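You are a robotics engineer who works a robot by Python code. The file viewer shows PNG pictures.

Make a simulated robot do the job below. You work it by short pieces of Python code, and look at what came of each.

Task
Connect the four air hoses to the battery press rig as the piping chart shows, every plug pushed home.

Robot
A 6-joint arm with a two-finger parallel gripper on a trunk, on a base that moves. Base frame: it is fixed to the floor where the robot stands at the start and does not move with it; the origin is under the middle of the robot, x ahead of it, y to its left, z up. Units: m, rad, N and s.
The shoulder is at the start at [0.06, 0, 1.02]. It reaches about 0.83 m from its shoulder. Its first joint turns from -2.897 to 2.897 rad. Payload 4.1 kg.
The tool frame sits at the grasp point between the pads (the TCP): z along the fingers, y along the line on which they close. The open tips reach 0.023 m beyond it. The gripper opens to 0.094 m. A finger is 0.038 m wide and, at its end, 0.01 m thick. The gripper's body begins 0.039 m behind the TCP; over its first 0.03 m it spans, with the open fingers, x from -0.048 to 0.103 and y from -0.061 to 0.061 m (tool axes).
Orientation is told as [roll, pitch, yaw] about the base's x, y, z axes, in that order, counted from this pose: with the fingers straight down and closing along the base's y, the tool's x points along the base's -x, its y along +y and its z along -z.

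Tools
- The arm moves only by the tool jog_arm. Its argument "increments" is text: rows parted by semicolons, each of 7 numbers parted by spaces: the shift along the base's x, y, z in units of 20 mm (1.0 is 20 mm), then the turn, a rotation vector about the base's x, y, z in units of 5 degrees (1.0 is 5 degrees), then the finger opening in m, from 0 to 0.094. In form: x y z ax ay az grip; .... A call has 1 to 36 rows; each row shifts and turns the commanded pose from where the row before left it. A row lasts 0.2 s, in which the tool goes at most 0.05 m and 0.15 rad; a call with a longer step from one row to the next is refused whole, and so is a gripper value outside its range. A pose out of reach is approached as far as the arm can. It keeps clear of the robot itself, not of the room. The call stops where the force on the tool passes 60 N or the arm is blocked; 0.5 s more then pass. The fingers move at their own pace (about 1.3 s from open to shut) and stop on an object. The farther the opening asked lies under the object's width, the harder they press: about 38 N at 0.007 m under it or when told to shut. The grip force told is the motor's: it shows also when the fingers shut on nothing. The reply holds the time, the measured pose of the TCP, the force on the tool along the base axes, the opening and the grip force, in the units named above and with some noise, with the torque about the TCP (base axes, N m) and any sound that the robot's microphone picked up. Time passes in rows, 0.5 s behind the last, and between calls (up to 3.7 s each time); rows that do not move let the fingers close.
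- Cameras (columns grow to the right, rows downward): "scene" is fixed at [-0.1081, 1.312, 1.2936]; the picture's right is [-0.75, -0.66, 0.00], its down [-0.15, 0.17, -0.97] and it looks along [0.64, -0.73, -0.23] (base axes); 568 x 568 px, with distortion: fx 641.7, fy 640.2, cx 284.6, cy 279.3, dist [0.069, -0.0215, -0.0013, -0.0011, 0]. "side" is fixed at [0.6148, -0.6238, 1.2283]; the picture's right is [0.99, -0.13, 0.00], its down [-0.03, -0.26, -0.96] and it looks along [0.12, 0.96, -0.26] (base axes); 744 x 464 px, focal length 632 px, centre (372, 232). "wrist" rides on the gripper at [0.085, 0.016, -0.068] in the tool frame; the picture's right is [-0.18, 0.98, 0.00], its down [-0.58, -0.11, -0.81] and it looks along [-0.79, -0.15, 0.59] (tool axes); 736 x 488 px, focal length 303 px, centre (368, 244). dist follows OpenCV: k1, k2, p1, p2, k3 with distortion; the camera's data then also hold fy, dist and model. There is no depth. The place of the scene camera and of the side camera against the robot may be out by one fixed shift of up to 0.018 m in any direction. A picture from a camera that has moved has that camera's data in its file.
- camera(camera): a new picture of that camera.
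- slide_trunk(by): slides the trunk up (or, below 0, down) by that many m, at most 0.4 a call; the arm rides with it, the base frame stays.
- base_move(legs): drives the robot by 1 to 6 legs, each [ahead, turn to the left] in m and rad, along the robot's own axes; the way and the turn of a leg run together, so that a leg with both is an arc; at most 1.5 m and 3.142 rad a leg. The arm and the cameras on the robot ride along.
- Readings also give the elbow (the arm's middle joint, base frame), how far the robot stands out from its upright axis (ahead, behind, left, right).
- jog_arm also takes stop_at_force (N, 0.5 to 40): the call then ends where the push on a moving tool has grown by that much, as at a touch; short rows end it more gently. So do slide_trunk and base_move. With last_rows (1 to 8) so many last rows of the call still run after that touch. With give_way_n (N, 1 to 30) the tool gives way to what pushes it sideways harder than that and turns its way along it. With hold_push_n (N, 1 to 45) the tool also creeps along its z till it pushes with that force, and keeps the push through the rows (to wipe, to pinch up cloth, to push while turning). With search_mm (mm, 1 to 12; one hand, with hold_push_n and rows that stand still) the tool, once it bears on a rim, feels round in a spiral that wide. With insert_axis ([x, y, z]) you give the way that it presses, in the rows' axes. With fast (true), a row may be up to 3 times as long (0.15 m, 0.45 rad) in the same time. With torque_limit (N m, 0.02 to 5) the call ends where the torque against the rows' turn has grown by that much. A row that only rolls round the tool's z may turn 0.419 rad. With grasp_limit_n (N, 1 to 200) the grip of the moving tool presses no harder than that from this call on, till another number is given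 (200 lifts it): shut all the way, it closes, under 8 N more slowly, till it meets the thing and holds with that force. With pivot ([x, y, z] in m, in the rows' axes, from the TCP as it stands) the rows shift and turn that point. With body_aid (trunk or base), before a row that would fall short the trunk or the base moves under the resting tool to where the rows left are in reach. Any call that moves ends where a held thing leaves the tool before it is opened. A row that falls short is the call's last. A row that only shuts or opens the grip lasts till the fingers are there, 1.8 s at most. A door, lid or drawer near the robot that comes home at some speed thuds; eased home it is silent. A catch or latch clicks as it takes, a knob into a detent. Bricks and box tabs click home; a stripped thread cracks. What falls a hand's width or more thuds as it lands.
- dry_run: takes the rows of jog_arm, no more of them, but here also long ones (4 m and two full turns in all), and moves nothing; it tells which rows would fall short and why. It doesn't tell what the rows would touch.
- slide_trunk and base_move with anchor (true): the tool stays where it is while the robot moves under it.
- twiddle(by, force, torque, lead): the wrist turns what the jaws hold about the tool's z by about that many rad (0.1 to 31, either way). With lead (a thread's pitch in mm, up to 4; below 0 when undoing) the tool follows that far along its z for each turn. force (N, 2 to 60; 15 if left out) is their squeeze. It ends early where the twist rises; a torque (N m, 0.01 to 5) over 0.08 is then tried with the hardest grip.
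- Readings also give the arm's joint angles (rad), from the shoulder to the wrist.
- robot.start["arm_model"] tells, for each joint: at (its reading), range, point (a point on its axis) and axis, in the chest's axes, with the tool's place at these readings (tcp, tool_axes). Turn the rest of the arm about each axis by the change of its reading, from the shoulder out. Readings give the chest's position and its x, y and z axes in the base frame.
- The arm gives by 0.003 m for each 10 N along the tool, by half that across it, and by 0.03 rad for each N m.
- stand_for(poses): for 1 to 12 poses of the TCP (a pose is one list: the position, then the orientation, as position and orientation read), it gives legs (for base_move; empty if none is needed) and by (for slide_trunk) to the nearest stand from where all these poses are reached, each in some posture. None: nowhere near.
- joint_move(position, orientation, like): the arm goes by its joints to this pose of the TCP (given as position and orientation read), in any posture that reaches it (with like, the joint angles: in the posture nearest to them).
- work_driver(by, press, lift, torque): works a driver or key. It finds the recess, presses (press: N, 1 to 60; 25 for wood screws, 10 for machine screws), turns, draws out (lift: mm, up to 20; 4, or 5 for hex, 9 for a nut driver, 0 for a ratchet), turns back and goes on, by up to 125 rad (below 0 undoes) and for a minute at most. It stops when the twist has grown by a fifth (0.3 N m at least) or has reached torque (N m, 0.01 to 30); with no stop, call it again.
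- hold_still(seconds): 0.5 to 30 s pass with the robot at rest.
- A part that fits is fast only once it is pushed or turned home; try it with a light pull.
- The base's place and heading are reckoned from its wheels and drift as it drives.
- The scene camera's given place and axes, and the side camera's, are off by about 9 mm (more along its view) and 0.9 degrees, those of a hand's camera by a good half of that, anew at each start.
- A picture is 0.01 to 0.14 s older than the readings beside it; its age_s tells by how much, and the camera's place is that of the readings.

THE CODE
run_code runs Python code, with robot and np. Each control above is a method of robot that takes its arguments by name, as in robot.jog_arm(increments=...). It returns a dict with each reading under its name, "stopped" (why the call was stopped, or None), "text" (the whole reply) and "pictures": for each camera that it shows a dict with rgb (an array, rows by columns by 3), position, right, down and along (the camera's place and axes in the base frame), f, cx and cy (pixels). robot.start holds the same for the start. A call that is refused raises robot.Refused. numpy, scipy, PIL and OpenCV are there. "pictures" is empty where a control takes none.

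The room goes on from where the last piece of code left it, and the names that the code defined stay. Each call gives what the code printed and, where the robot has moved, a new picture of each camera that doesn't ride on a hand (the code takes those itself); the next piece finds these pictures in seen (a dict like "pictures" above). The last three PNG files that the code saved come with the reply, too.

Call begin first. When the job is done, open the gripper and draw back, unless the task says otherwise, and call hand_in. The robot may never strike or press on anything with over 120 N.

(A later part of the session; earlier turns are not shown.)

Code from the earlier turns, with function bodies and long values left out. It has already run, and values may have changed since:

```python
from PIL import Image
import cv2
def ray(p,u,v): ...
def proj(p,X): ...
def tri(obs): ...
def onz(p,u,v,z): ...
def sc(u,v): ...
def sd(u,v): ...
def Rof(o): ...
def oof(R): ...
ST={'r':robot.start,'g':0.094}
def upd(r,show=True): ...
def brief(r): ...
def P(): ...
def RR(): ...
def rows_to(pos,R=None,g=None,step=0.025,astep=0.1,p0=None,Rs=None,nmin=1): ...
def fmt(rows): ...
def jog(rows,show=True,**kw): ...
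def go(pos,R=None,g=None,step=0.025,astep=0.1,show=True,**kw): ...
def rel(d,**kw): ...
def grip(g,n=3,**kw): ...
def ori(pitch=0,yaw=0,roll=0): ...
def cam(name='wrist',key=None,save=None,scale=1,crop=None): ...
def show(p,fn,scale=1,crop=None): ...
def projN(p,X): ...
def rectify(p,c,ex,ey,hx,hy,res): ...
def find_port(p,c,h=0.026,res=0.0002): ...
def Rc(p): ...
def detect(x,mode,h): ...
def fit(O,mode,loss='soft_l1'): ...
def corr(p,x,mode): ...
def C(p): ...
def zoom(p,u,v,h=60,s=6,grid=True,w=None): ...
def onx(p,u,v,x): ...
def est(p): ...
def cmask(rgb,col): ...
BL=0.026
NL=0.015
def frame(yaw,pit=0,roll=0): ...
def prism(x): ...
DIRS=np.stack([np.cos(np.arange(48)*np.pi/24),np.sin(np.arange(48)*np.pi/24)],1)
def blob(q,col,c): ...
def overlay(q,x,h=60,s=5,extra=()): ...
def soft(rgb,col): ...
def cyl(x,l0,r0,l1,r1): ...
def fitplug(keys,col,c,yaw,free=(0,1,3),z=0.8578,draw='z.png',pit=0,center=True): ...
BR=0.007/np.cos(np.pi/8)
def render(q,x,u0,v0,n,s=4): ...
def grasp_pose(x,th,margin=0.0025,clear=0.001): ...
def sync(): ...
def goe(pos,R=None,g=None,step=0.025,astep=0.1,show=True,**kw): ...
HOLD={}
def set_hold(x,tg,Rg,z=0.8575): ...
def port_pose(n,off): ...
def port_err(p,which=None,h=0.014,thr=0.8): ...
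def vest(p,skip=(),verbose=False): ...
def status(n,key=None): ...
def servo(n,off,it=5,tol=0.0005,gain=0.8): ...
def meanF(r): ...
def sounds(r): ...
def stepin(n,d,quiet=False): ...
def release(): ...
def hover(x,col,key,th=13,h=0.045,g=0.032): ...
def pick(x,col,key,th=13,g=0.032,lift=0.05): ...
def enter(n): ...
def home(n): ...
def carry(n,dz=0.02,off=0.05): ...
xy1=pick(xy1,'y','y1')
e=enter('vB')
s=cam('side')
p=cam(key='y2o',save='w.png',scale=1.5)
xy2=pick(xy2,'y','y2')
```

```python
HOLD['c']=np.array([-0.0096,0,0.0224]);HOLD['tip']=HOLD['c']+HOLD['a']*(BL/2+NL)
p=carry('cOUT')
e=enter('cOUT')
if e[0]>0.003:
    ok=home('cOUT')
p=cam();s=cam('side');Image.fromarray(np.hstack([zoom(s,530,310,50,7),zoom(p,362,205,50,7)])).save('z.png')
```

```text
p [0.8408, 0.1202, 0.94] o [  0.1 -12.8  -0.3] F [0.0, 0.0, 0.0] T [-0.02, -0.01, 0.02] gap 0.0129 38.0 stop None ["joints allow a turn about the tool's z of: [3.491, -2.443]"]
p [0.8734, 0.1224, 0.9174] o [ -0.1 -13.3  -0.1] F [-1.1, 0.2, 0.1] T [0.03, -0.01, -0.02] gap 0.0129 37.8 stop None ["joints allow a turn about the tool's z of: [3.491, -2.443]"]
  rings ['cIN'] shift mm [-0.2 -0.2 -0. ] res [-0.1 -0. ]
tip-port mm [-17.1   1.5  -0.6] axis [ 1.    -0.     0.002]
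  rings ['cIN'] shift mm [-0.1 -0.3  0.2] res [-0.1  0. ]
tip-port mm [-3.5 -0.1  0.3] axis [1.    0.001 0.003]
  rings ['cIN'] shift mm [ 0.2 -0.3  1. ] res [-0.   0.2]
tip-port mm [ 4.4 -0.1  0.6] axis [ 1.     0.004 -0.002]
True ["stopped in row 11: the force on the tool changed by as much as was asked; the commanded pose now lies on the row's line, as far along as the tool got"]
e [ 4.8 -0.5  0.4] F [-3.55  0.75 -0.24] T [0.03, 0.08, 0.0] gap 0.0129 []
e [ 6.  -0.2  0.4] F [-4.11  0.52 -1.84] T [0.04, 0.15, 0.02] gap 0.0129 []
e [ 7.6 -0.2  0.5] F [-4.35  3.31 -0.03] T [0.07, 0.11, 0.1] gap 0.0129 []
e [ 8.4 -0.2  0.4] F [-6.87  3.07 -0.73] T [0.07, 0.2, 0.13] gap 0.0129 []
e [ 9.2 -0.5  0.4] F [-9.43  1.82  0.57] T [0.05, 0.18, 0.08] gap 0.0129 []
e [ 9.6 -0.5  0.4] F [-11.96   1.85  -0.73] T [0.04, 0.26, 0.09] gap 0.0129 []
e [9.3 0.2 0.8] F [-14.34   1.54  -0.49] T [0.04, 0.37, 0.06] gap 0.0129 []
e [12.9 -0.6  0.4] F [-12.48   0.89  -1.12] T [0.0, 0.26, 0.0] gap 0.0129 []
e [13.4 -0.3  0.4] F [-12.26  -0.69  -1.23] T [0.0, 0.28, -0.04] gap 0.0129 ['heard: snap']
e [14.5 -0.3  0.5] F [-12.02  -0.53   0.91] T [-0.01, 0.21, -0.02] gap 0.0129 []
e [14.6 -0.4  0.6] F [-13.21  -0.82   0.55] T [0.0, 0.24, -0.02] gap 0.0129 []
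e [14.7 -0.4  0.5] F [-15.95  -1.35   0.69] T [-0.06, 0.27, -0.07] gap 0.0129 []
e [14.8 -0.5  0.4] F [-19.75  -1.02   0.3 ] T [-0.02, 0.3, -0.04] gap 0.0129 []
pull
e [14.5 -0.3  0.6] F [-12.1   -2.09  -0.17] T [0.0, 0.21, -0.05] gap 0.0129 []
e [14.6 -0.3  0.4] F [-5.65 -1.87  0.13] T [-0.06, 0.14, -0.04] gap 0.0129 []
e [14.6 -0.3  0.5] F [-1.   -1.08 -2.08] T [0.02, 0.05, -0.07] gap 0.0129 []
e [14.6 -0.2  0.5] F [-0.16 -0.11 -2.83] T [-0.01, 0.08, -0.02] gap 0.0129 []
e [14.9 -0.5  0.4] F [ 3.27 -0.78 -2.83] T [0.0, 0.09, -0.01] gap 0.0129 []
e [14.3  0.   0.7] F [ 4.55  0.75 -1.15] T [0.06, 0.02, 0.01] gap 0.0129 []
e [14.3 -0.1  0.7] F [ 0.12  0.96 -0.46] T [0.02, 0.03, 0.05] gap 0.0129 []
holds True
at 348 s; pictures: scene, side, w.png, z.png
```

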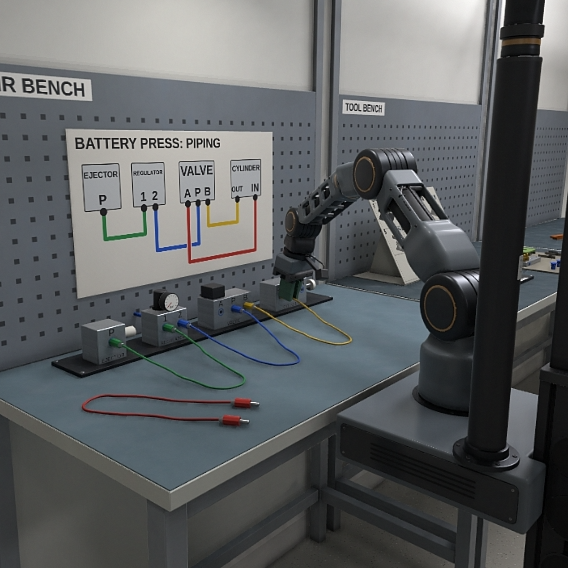

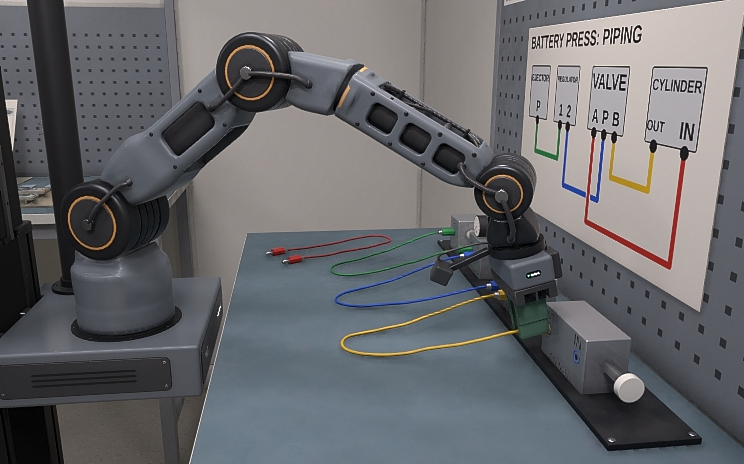

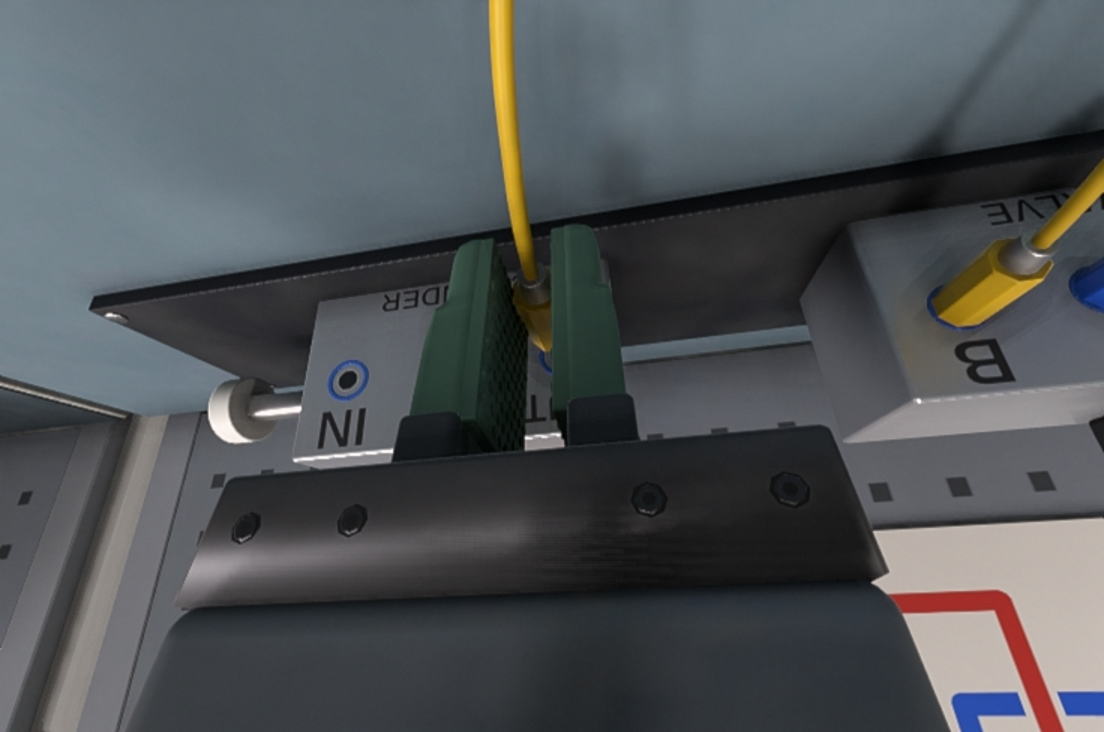

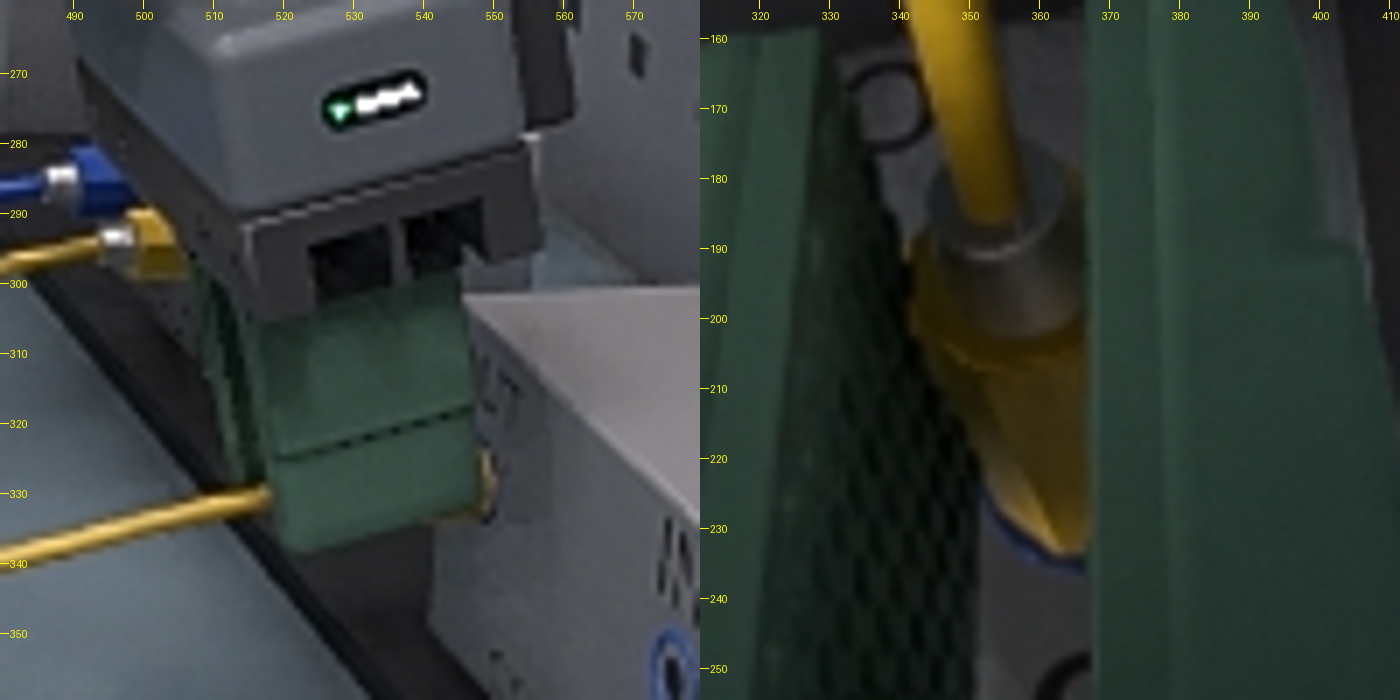

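```python
release()
goe([0.75,0.35,1.02],ori(0,10),g=0.032,show=False)
goe([0.60,0.62,1.03],ori(15,30))
p=cam(key='r1o',save='w.png',scale=1.5)
def topview(keys,fn,x0=0.45,x1=0.98,y0=-0.05,y1=0.85,res=0.001,z=0.853):
    from PIL import ImageDraw
    q=C(keys);im,X=rectify(q,[(x0+x1)/2,(y0+y1)/2,z],[0,-1,0],[-1,0,0],(y1-y0)/2,(x1-x0)/2,res)
    im[((X-q['position'])@q['along'])<0.02]=0
    im=Image.fromarray(im);d=ImageDraw.Draw(im)
    for y in np.arange(np.ceil(y0*10)/10,y1,0.1): d.text(((y1-y)/res-8,0),'%.1f'%y,fill=(255,255,0));d.line([((y1-y)/res,12),((y1-y)/res,22)],fill=(255,255,0))
    for x in np.arange(np.ceil(x0*10)/10,x1,0.1): d.text((0,(x1-x)/res-5),'%.1f'%x,fill=(255,255,0));d.line([(20,(x1-x)/res),(30,(x1-x)/res)],fill=(255,255,0))
    im.save(fn)
topview('r1o','t.png',y0=0.25,res=0.0007)
def fitplug(keys,col,c,yaw,free=(0,1,3),z=0.8578,draw='z.png',pit=0,center=True):
    qs=[C(k) for k in keys]; x0=np.array([c[0],c[1],z,np.radians(yaw),np.radians(pit),0.]);free=list(free)
    if center:
        q=qs[0];h=blob(q,col,x0[:3]);uv=(h@DIRS)/24
        x0[:2]=onz(q,*uv,z)[:2]
    rois=[]
    for q in qs:
        u,v=projN(q,x0[:3]);n=int(q['f']/((x0[:3]-q['position'])@q['along'])*0.06);u0=int(u-n/2);v0=int(v-n/2)
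        S=np.pad(soft(q['rgb'],col),300);W=np.pad(np.ones(q['rgb'].shape[:2],np.float32),300)
        rois.append((u0,v0,n,S[v0+300:v0+300+n,u0+300:u0+300+n],W[v0+300:v0+300+n,u0+300:u0+300+n]))
    sc_=np.array([.001,.001,.001,.05,.05,.15])[free]
    def full(y): x=x0.copy();x[free]+=y*sc_;return x
    y=np.zeros(len(free))
    for sg,pad in ((4,0.005),(2,0.003),(0.8,0.002),(0.8,0.002)):
        x=full(y);Ws=[]
        for q,(u0,v0,n,S,W) in zip(qs,rois):
            M=np.zeros((n,n),np.uint8)
            cv2.fillConvexPoly(M,cv2.convexHull((projN(q,cyl(x,-BL/2-pad,BR+pad,BL/2+pad,BR+pad))-[u0,v0]).round().astype(np.int32)),1)
            cv2.fillConvexPoly(M,cv2.convexHull((projN(q,cyl(x,-BL/2-0.007,0.003,-BL/2-0.03,0.008))-[u0,v0]).round().astype(np.int32)),0)
            Ws.append(W*M)
        def res(y): return np.concatenate([cv2.GaussianBlur((render(q,full(y),u0,v0,n)-S)*W,(0,0),sg).ravel() for q,(u0,v0,n,S,_),W in zip(qs,rois,Ws)])
        for it in range(5):
            r0=res(y);J=np.stack([(res(y+e*.25)-res(y-e*.25))/.5 for e in np.eye(len(y))],1)
            y=y-np.clip(np.linalg.solve(J.T@J+1e-2*np.eye(len(y)),J.T@r0),-3,3)
    x=full(y); print('plug',x[:3],np.degrees(x[3:]),'err',[round(float(np.abs((render(q,x,u0,v0,n)-S)*W).sum()/(S*W).sum()),2) for q,(u0,v0,n,S,_),W in zip(qs,rois,Ws)])
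    if draw: Image.fromarray(np.hstack([overlay(q,x,s=5 if len(qs)<4 else 3) for q in qs])).save(draw)
    return x
fitplug(['y2c'],'y',[0.7179,0.0176],-50,center=False,draw=None)
fitplug(['y1c'],'y',[0.7538,0.0754],-34,center=False,draw=None)
xr2=fitplug(['r1o'],'r',[0.562,0.656],-150)
xr1=fitplug(['r1o'],'r',[0.598,0.596],-150)
```

```text
p [0.8642, 0.1216, 0.9744] o [  0.2 -13.6   0.3] F [0.0, 0.5, -0.4] T [0.01, 0.01, 0.0] gap 0.0237 0.1 stop None ["joints allow a turn about the tool's z of: [3.491, -2.443]"]
p [0.6017, 0.6221, 1.0288] o [ 0.1 15.  30.1] F [-0.8, -0.9, -0.1] T [0.05, 0.01, -0.01] gap 0.0314 0.0 stop None ["joints allow a turn about the tool's z of: [2.618, -3.142]"]
plug [0.716  0.0188 0.8578] [-47.9467   0.       0.    ] err [0.27]
plug [0.7537 0.0755 0.8578] [-34.6956   0.       0.    ] err [0.2]
plug [0.569  0.651  0.8578] [-149.8435    0.        0.    ] err [0.05]
plug [0.603  0.5921 0.8578] [-150.0446    0.        0.    ] err [0.06]
at 356 s; pictures: scene, side, w.png, t.png, z.png
```

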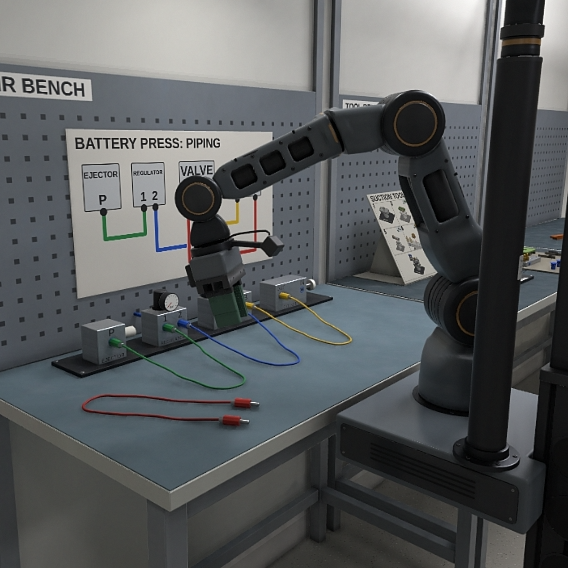

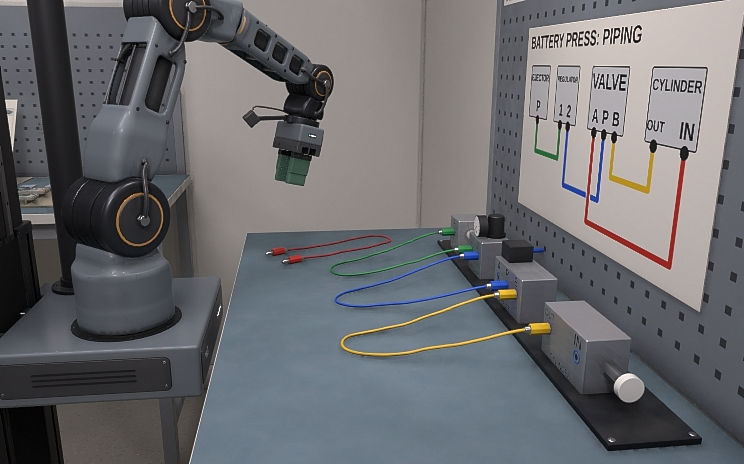

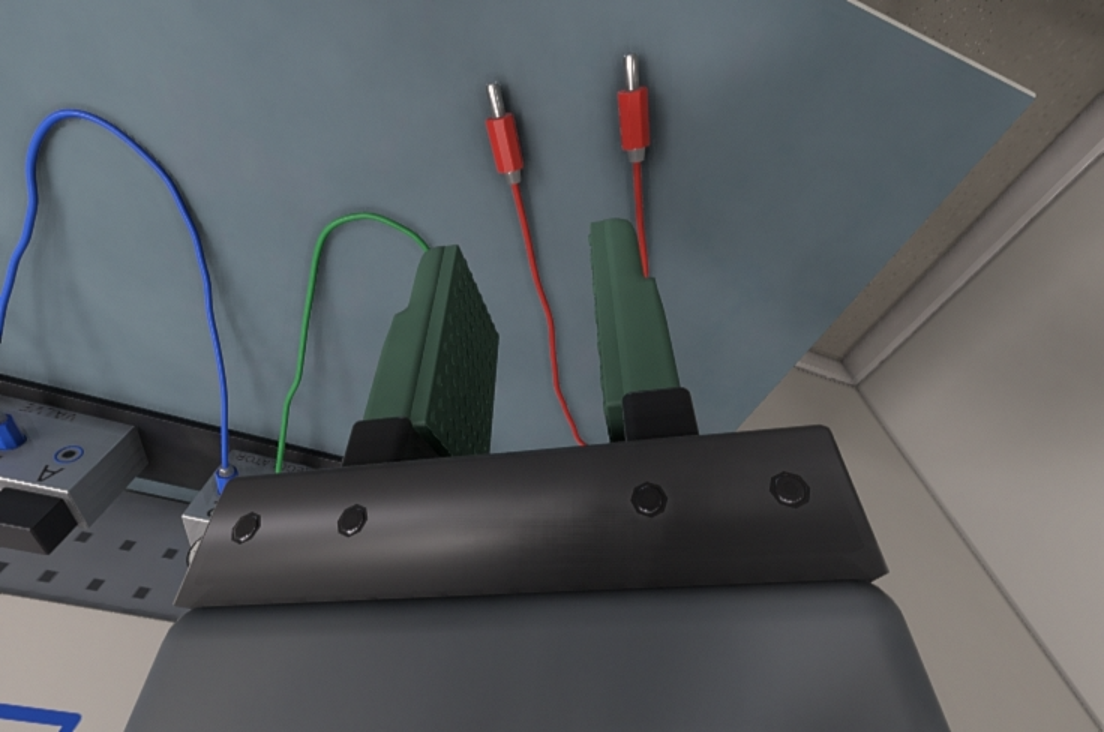

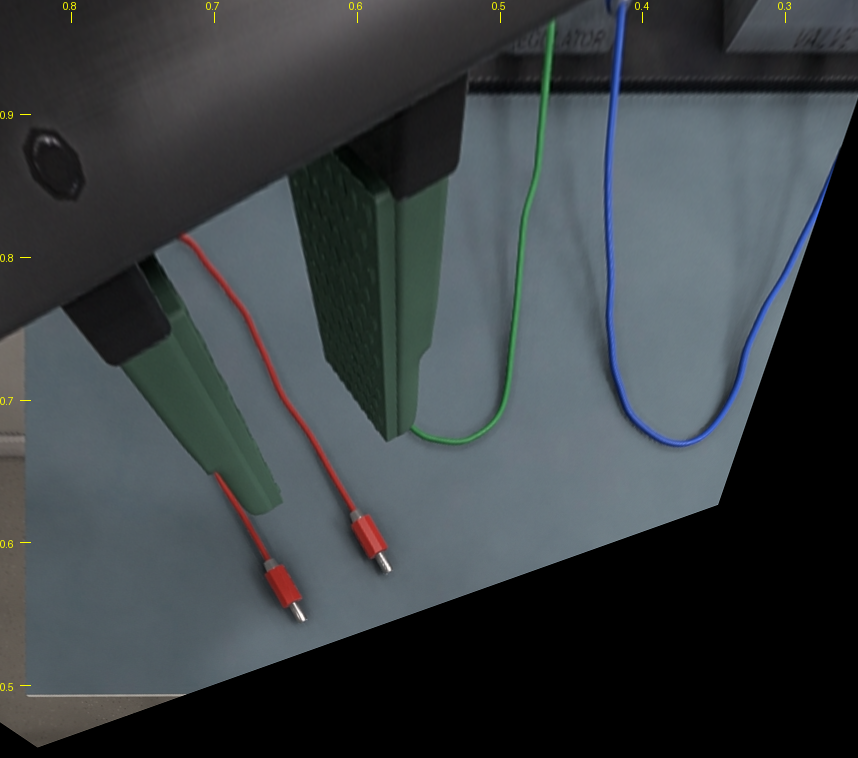

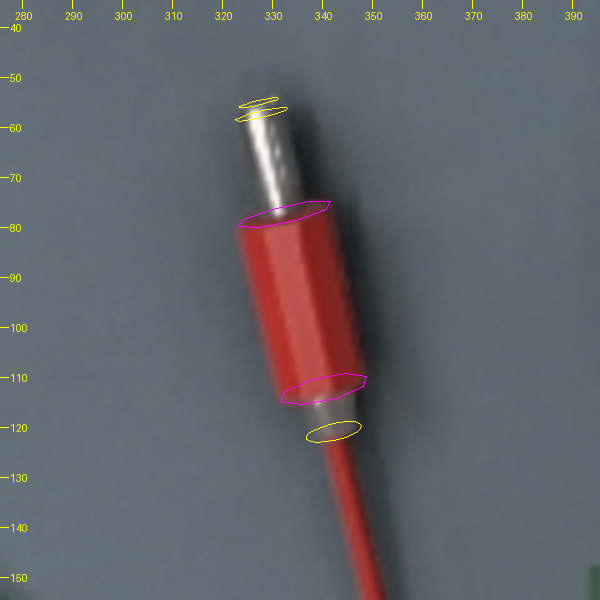

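```python
def touchdown(g,zexp,n=20):
    r=jog([[0,0,-0.03,0,0,0,g]]*n,stop_at_force=3,show=False)
    t,R=sync();print('touch',t,r['stopped'] is not None,'expected z',zexp)
    return t
def pick_rev(x,col,key):
    R=ori(0,np.degrees(x[3])+180)
    goe([x[0],x[1],0.92],R,g=0.032,step=0.015,show=False)
    cam(key=key+'a');x=fitplug([key+'a'],col,x[:2],np.degrees(x[3]),center=False)
    R=ori(0,np.degrees(x[3])+180)
    goe([x[0],x[1],0.89],R,step=0.008,show=False)
    r=goe([x[0],x[1],0.8785],R,step=0.004,show=False,stop_at_force=5)
    t=touchdown(0.032,0.8735)
    if abs(t[2]-0.8732)>0.0022: print('UNEXPECTED');return None
    jog([[0,0,0.05,0,0,0,0.024]]+[[0]*6+[0.024]]*2,show=False)
    jog([[0]*6+[0.0]]*4,show=False)
    print(sync()[0])
    jog([[0,0,0.25,0,0,0,0]]*3)
    return x
xr1=pick_rev(xr1,'r','rr1')
cam(save='w.png',scale=1.5)
rows=rows_to([0.595,0.525,0.889],ori(0,95),step=0.006,astep=0.07)
print(robot.dry_run(increments=fmt(rows))['text'])
```

```text
plug [0.6026 0.592  0.8578] [-150.1592    0.        0.    ] err [0.05]
touch [0.603  0.5914 0.8731] True expected z 0.8735
[0.604  0.5906 0.8741]
p [0.6025, 0.5908, 0.889] o [-0.3 -0.1 29.9] F [0.2, 0.1, -0.2] T [0.02, 0.01, -0.01] gap 0.013 38.0 stop None ["joints allow a turn about the tool's z of: [2.618, -3.316]"]
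every row is in reach
at 367 s; pictures: scene, side, z.png, w.png
```

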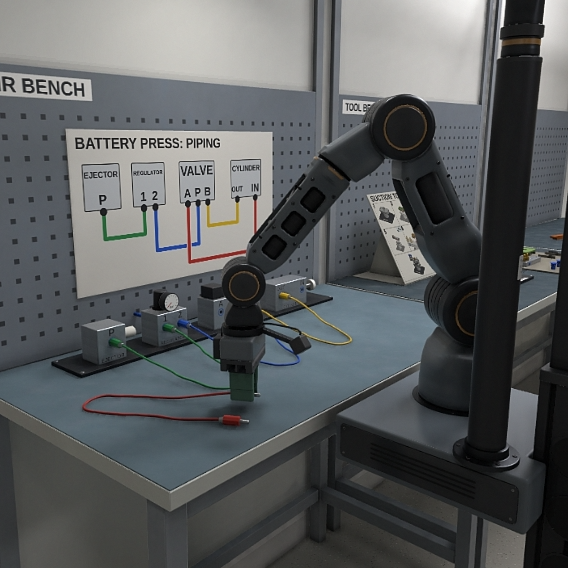

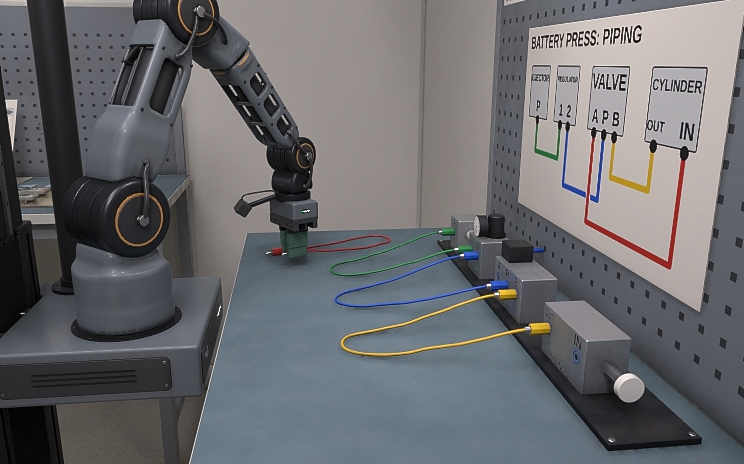

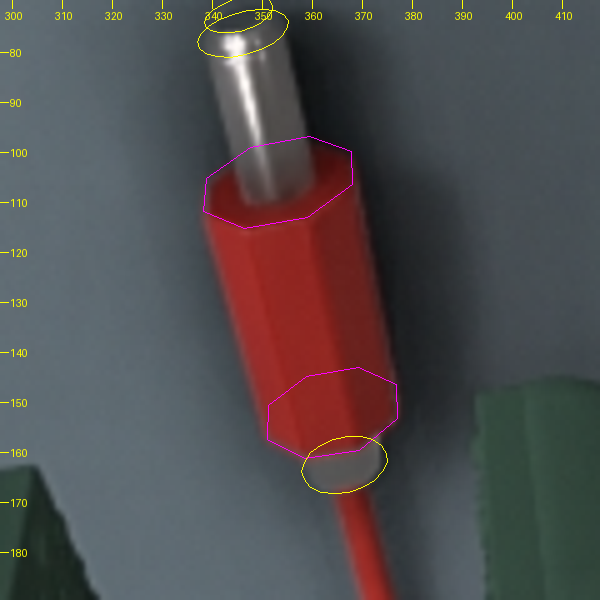

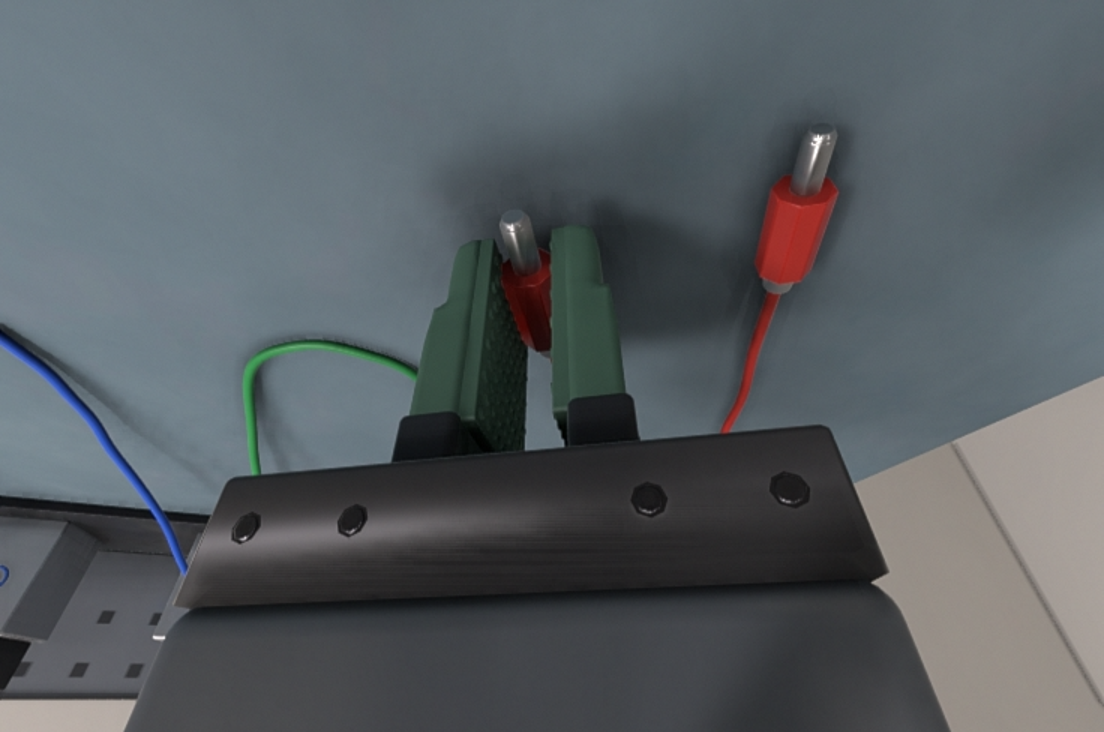

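```python
go([0.585,0.54,0.889],ori(0,70),step=0.006,astep=0.07,show=False)
go([0.60,0.45,0.885],ori(0,102),step=0.006,astep=0.07)
def setdown():
    t,R=sync()
    goe([t[0],t[1],0.878],R,step=0.003,show=False,stop_at_force=5)
    t=touchdown(0.0,0.874)
    jog([[0,0,0.02,0,0,0,0.03]]+[[0]*6+[0.03]]*3,show=False)
    jog([[0,0,0.3,0,0,0,0.03]]*3+[[0,0,0.8,0,0,0,0.03]]*4)
    return t
t=setdown()
p=cam(key='r1p',save='w.png',scale=1.5)
xr1=fitplug(['r1p'],'r',t[:2],-85)
```

```text
p [0.602, 0.4515, 0.8837] o [  0.   -0.2 101.8] F [0.1, 0.4, -0.6] T [0.02, 0.03, -0.03] gap 0.013 37.6 stop None ["joints allow a turn about the tool's z of: [4.189, -1.571]"]
touch [0.6013 0.4509 0.8738] True expected z 0.874
p [0.5996, 0.4515, 0.957] o [ -0.1  -0.1 101.8] F [-0.5, 0.6, -1.3] T [-0.04, 0.01, 0.05] gap 0.0298 0.0 stop None ["joints allow a turn about the tool's z of: [4.189, -1.571]"]
plug [0.6015 0.45   0.8578] [-111.5689    0.        0.    ] err [0.06]
at 379 s; pictures: scene, side, w.png, z.png
```

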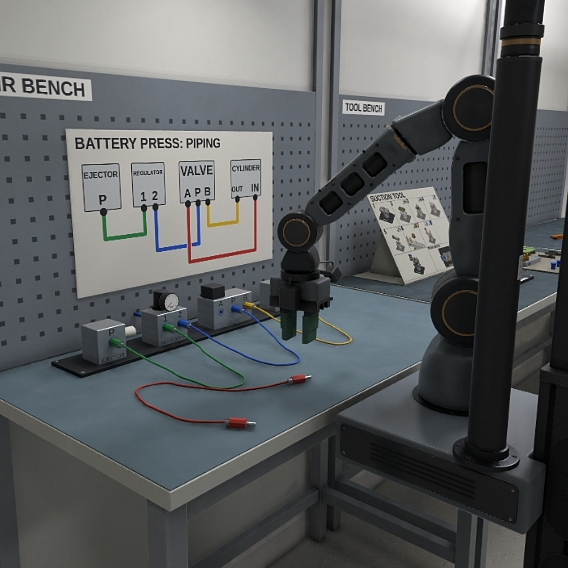

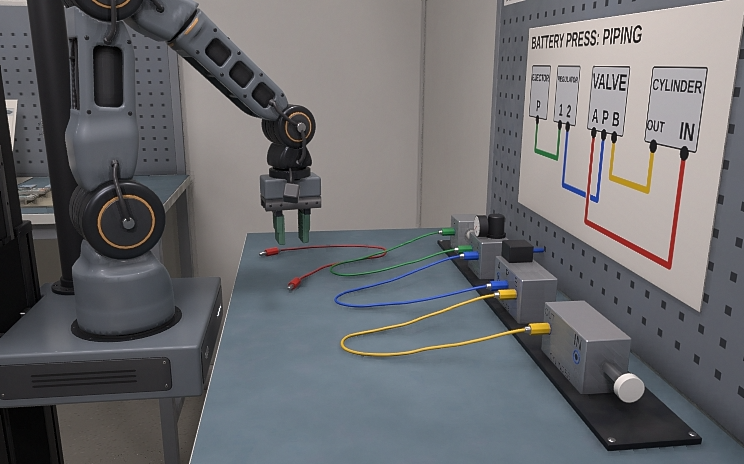

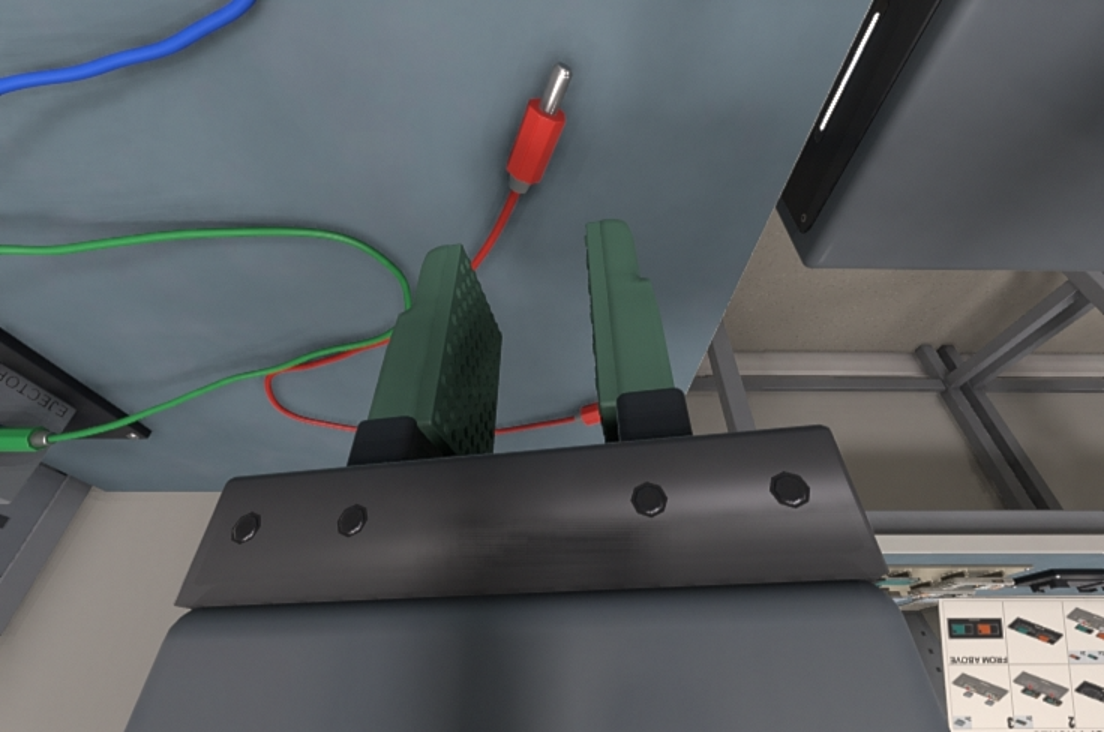

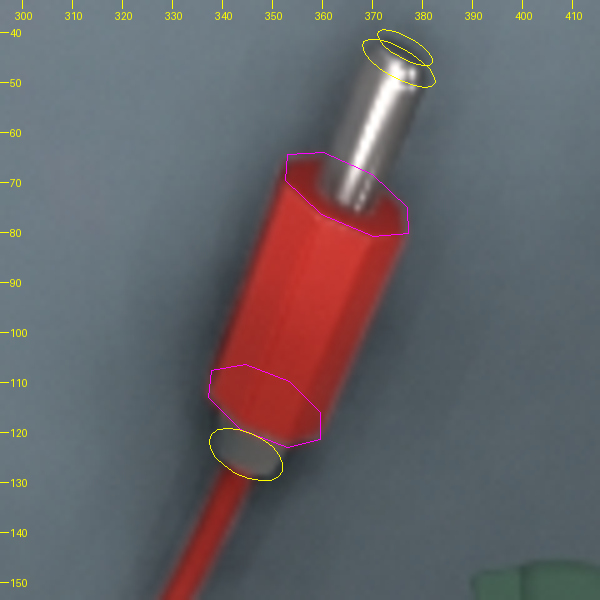

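```python
go([0.66,0.46,0.98],ori(0,0),g=0.032,show=False)
gp,gR=grasp_pose(xr1,13)
print(robot.dry_run(increments=fmt(rows_to(gp+[0,0,0.08],gR)))['text'])
go(gp+[0,0,0.08],gR)
print(ST['r']['joint angles'])
xr1=hover(xr1,'r','r1')
cam(save='w.png',scale=1.5)
```

```text
every row is in reach
p [0.607, 0.4606, 0.961] o [   0.2  -13.  -111.2] F [-0.1, 0.7, 0.2] T [-0.02, 0.03, 0.01] gap 0.0318 0.0 stop None ["joints allow a turn about the tool's z of: [0.349, -5.585]"]
[-0.578, 0.042, 0.0, 2.258, -0.157, 1.03, 2.613]
plug [0.6017 0.4511 0.8578] [-111.8279    0.        0.    ] err [0.11]
at 389 s; pictures: scene, side, z.png, w.png
```

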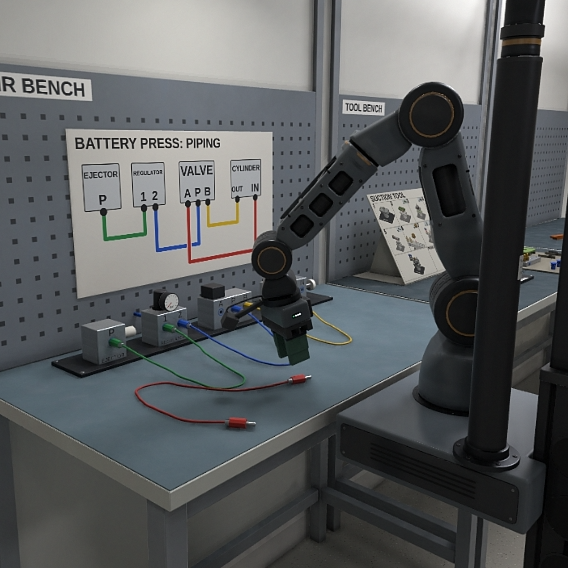

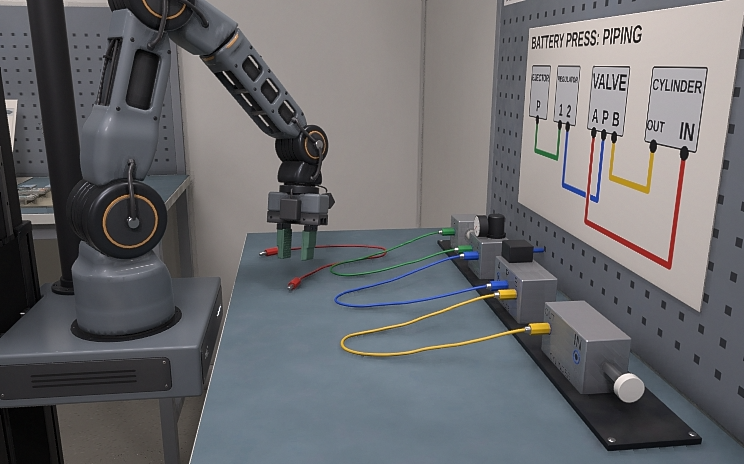

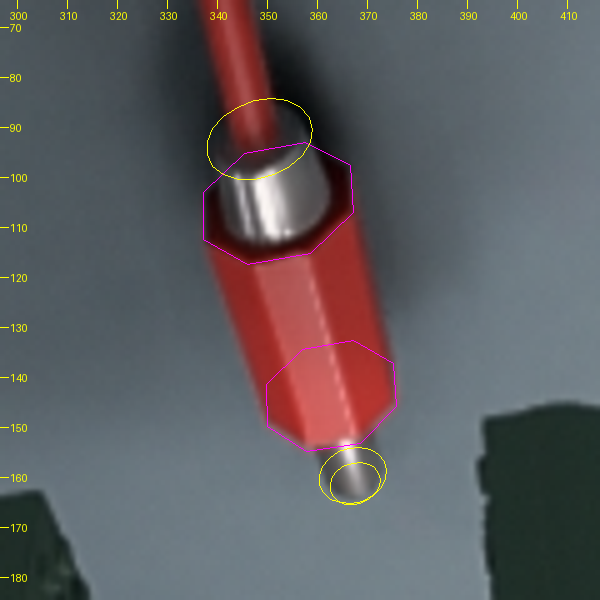

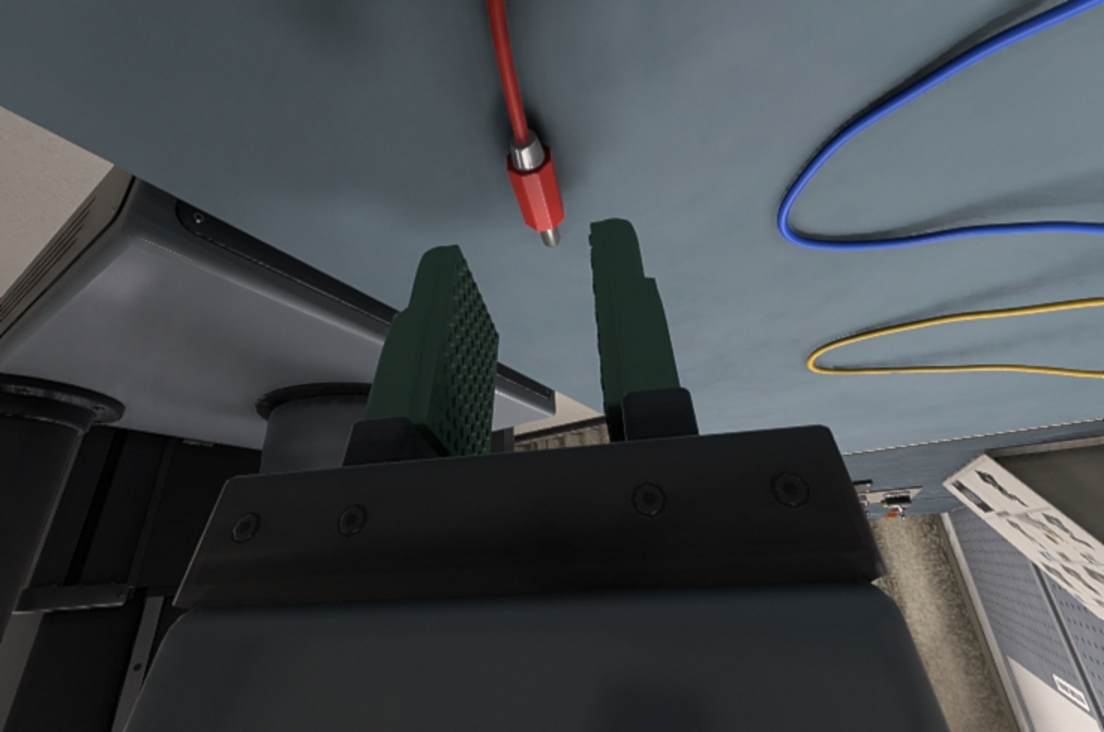

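```python
xr1=pick(xr1,'r','r1',lift=0.07)
if xr1 is not None:
    go([0.645,0.38,0.95],ori(-13,-65),step=0.008,astep=0.07)
    go([0.74,0.335,0.95],ori(-13,-20),step=0.008,astep=0.07)
    p=cam(save='w.png',scale=1.5)
```

```text
plug [0.6015 0.4525 0.8578] [-112.4222    0.        0.    ] err [0.15]
touch [0.6067 0.4634 0.8761] want [0.6065 0.4647 0.8785] True
plug [0.6022 0.4525 0.8578] [-112.7575    0.        0.    ] err [0.23]
[0.6059 0.4645 0.8771] [0.6059 0.4645 0.877 ]
lateral before centring 0.0012041325649179264 -0.33979255857365803
{'c': array([-0.0077,  0.    ,  0.0219]), 'a': array([-0.974 ,  0.    ,  0.2265]), 'tip': array([-0.035 ,  0.    ,  0.0282]), 'th': np.float64(13.092987562482966)}
p [0.606, 0.4651, 0.9506] o [  -0.2  -13.  -112.4] F [-0.4, 0.2, -0.3] T [0.0, -0.04, 0.05] gap 0.0129 38.0 stop None ["joints allow a turn about the tool's z of: [0.349, -5.585]"]
p [0.6461, 0.3798, 0.9459] o [  0.3 -13.1 -65. ] F [0.5, 0.4, 0.3] T [0.01, 0.0, -0.02] gap 0.0129 37.9 stop None ["joints allow a turn about the tool's z of: [1.222, -4.712]"]
p [0.7385, 0.3349, 0.9518] o [ -0.1 -12.9 -20.1] F [-0.1, -0.4, 0.0] T [0.02, -0.01, -0.02] gap 0.0129 37.8 stop None ["joints allow a turn about the tool's z of: [2.443, -3.491]"]
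at 403 s; pictures: scene, side, z.png, w.png
```

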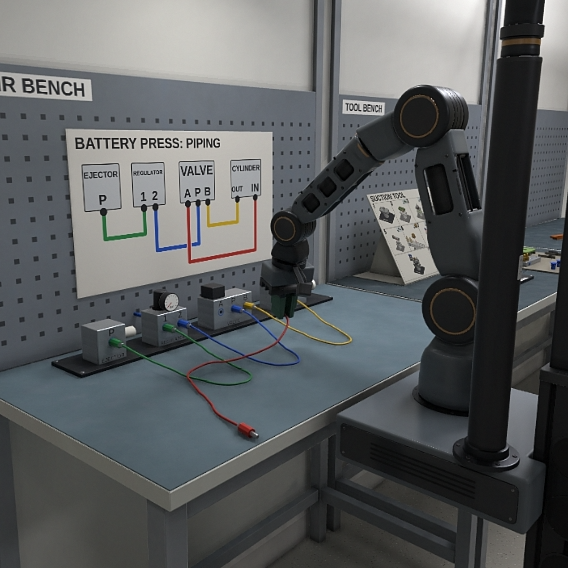

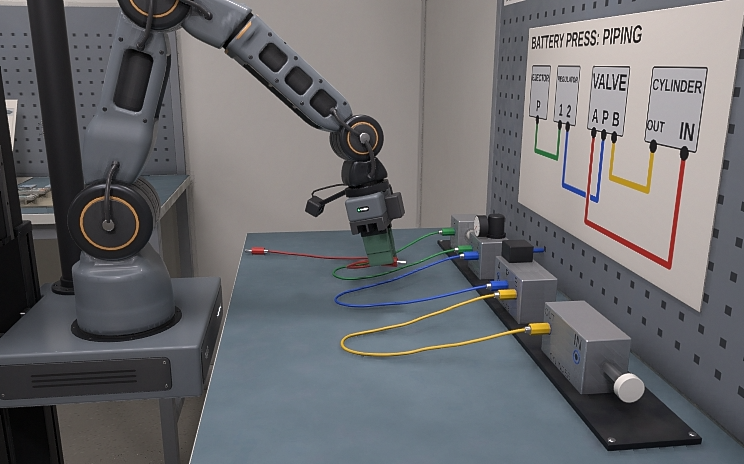

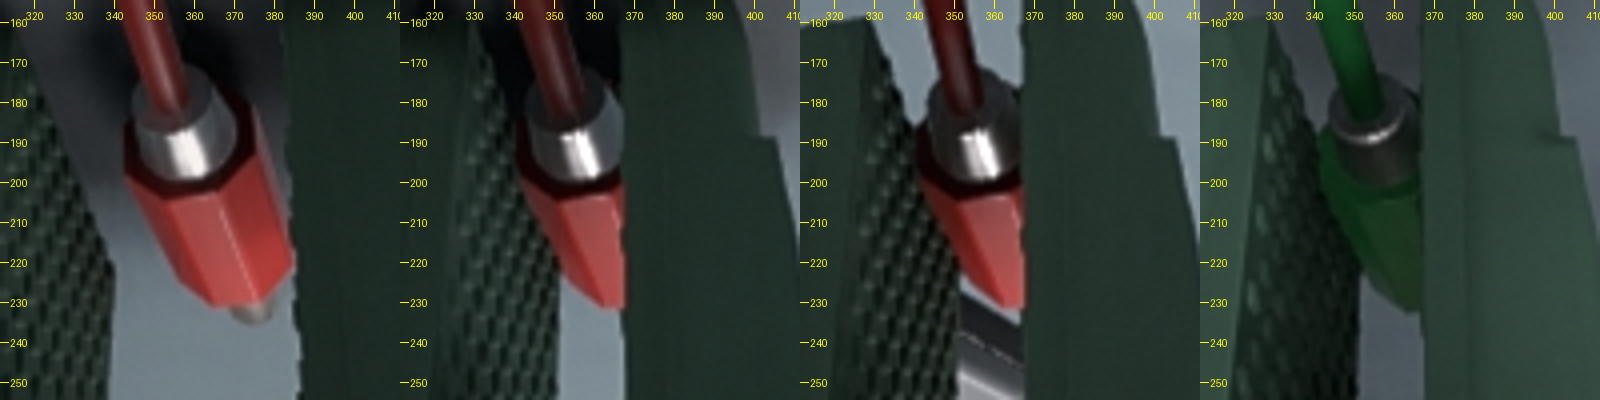

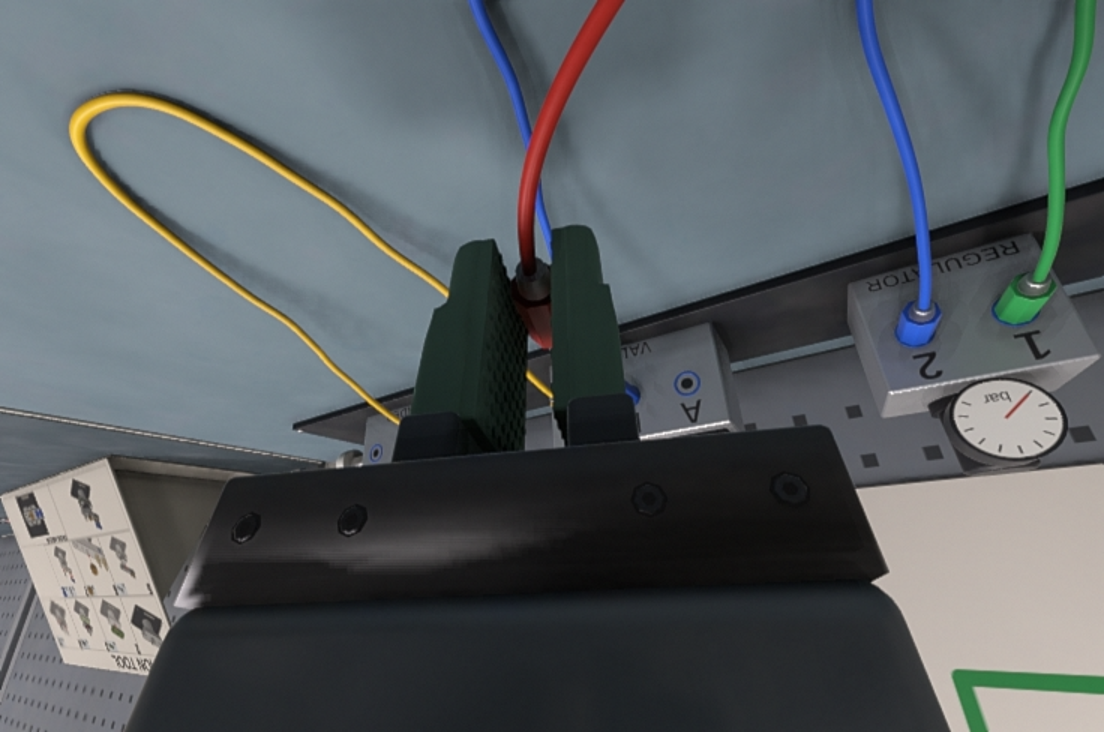

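```python
def red2pos(save=None):
    s=cam('scene');d=cam('side')
    out=[]
    for p,box in ((s,(150,370,340,480)),(d,(225,235,330,290))):
        m=cmask(p['rgb'],'r').astype(np.float32)
        b=cv2.GaussianBlur(m,(0,0),2.5)[box[1]:box[3],box[0]:box[2]]
        j,i=np.unravel_index(b.argmax(),b.shape);out.append((p,i+box[0],j+box[1]))
    X,e=tri(out);print('red2',X+[-0.012,-0.011,0.018],e)
    if save: Image.fromarray(zoom(s,230,375,85,6,w=110)).save(save)
red2pos('z0.png')
for pos,yaw in (([0.765,0.335,0.948],-16),([0.79,0.335,0.945],-11),([0.815,0.333,0.942],-6)):
    go(pos,ori(-13,yaw),step=0.006,astep=0.07,show=False);red2pos('z.png')
```

```text
red2 [0.5245 0.6607 0.8582] [0.0018, 0.0018]
red2 [0.5245 0.6607 0.8582] [0.0018, 0.0018]
red2 [0.5245 0.6607 0.8582] [0.0018, 0.0018]
red2 [0.5245 0.6607 0.8582] [0.0018, 0.0018]
at 408 s; pictures: scene, side, z0.png, z.png
```

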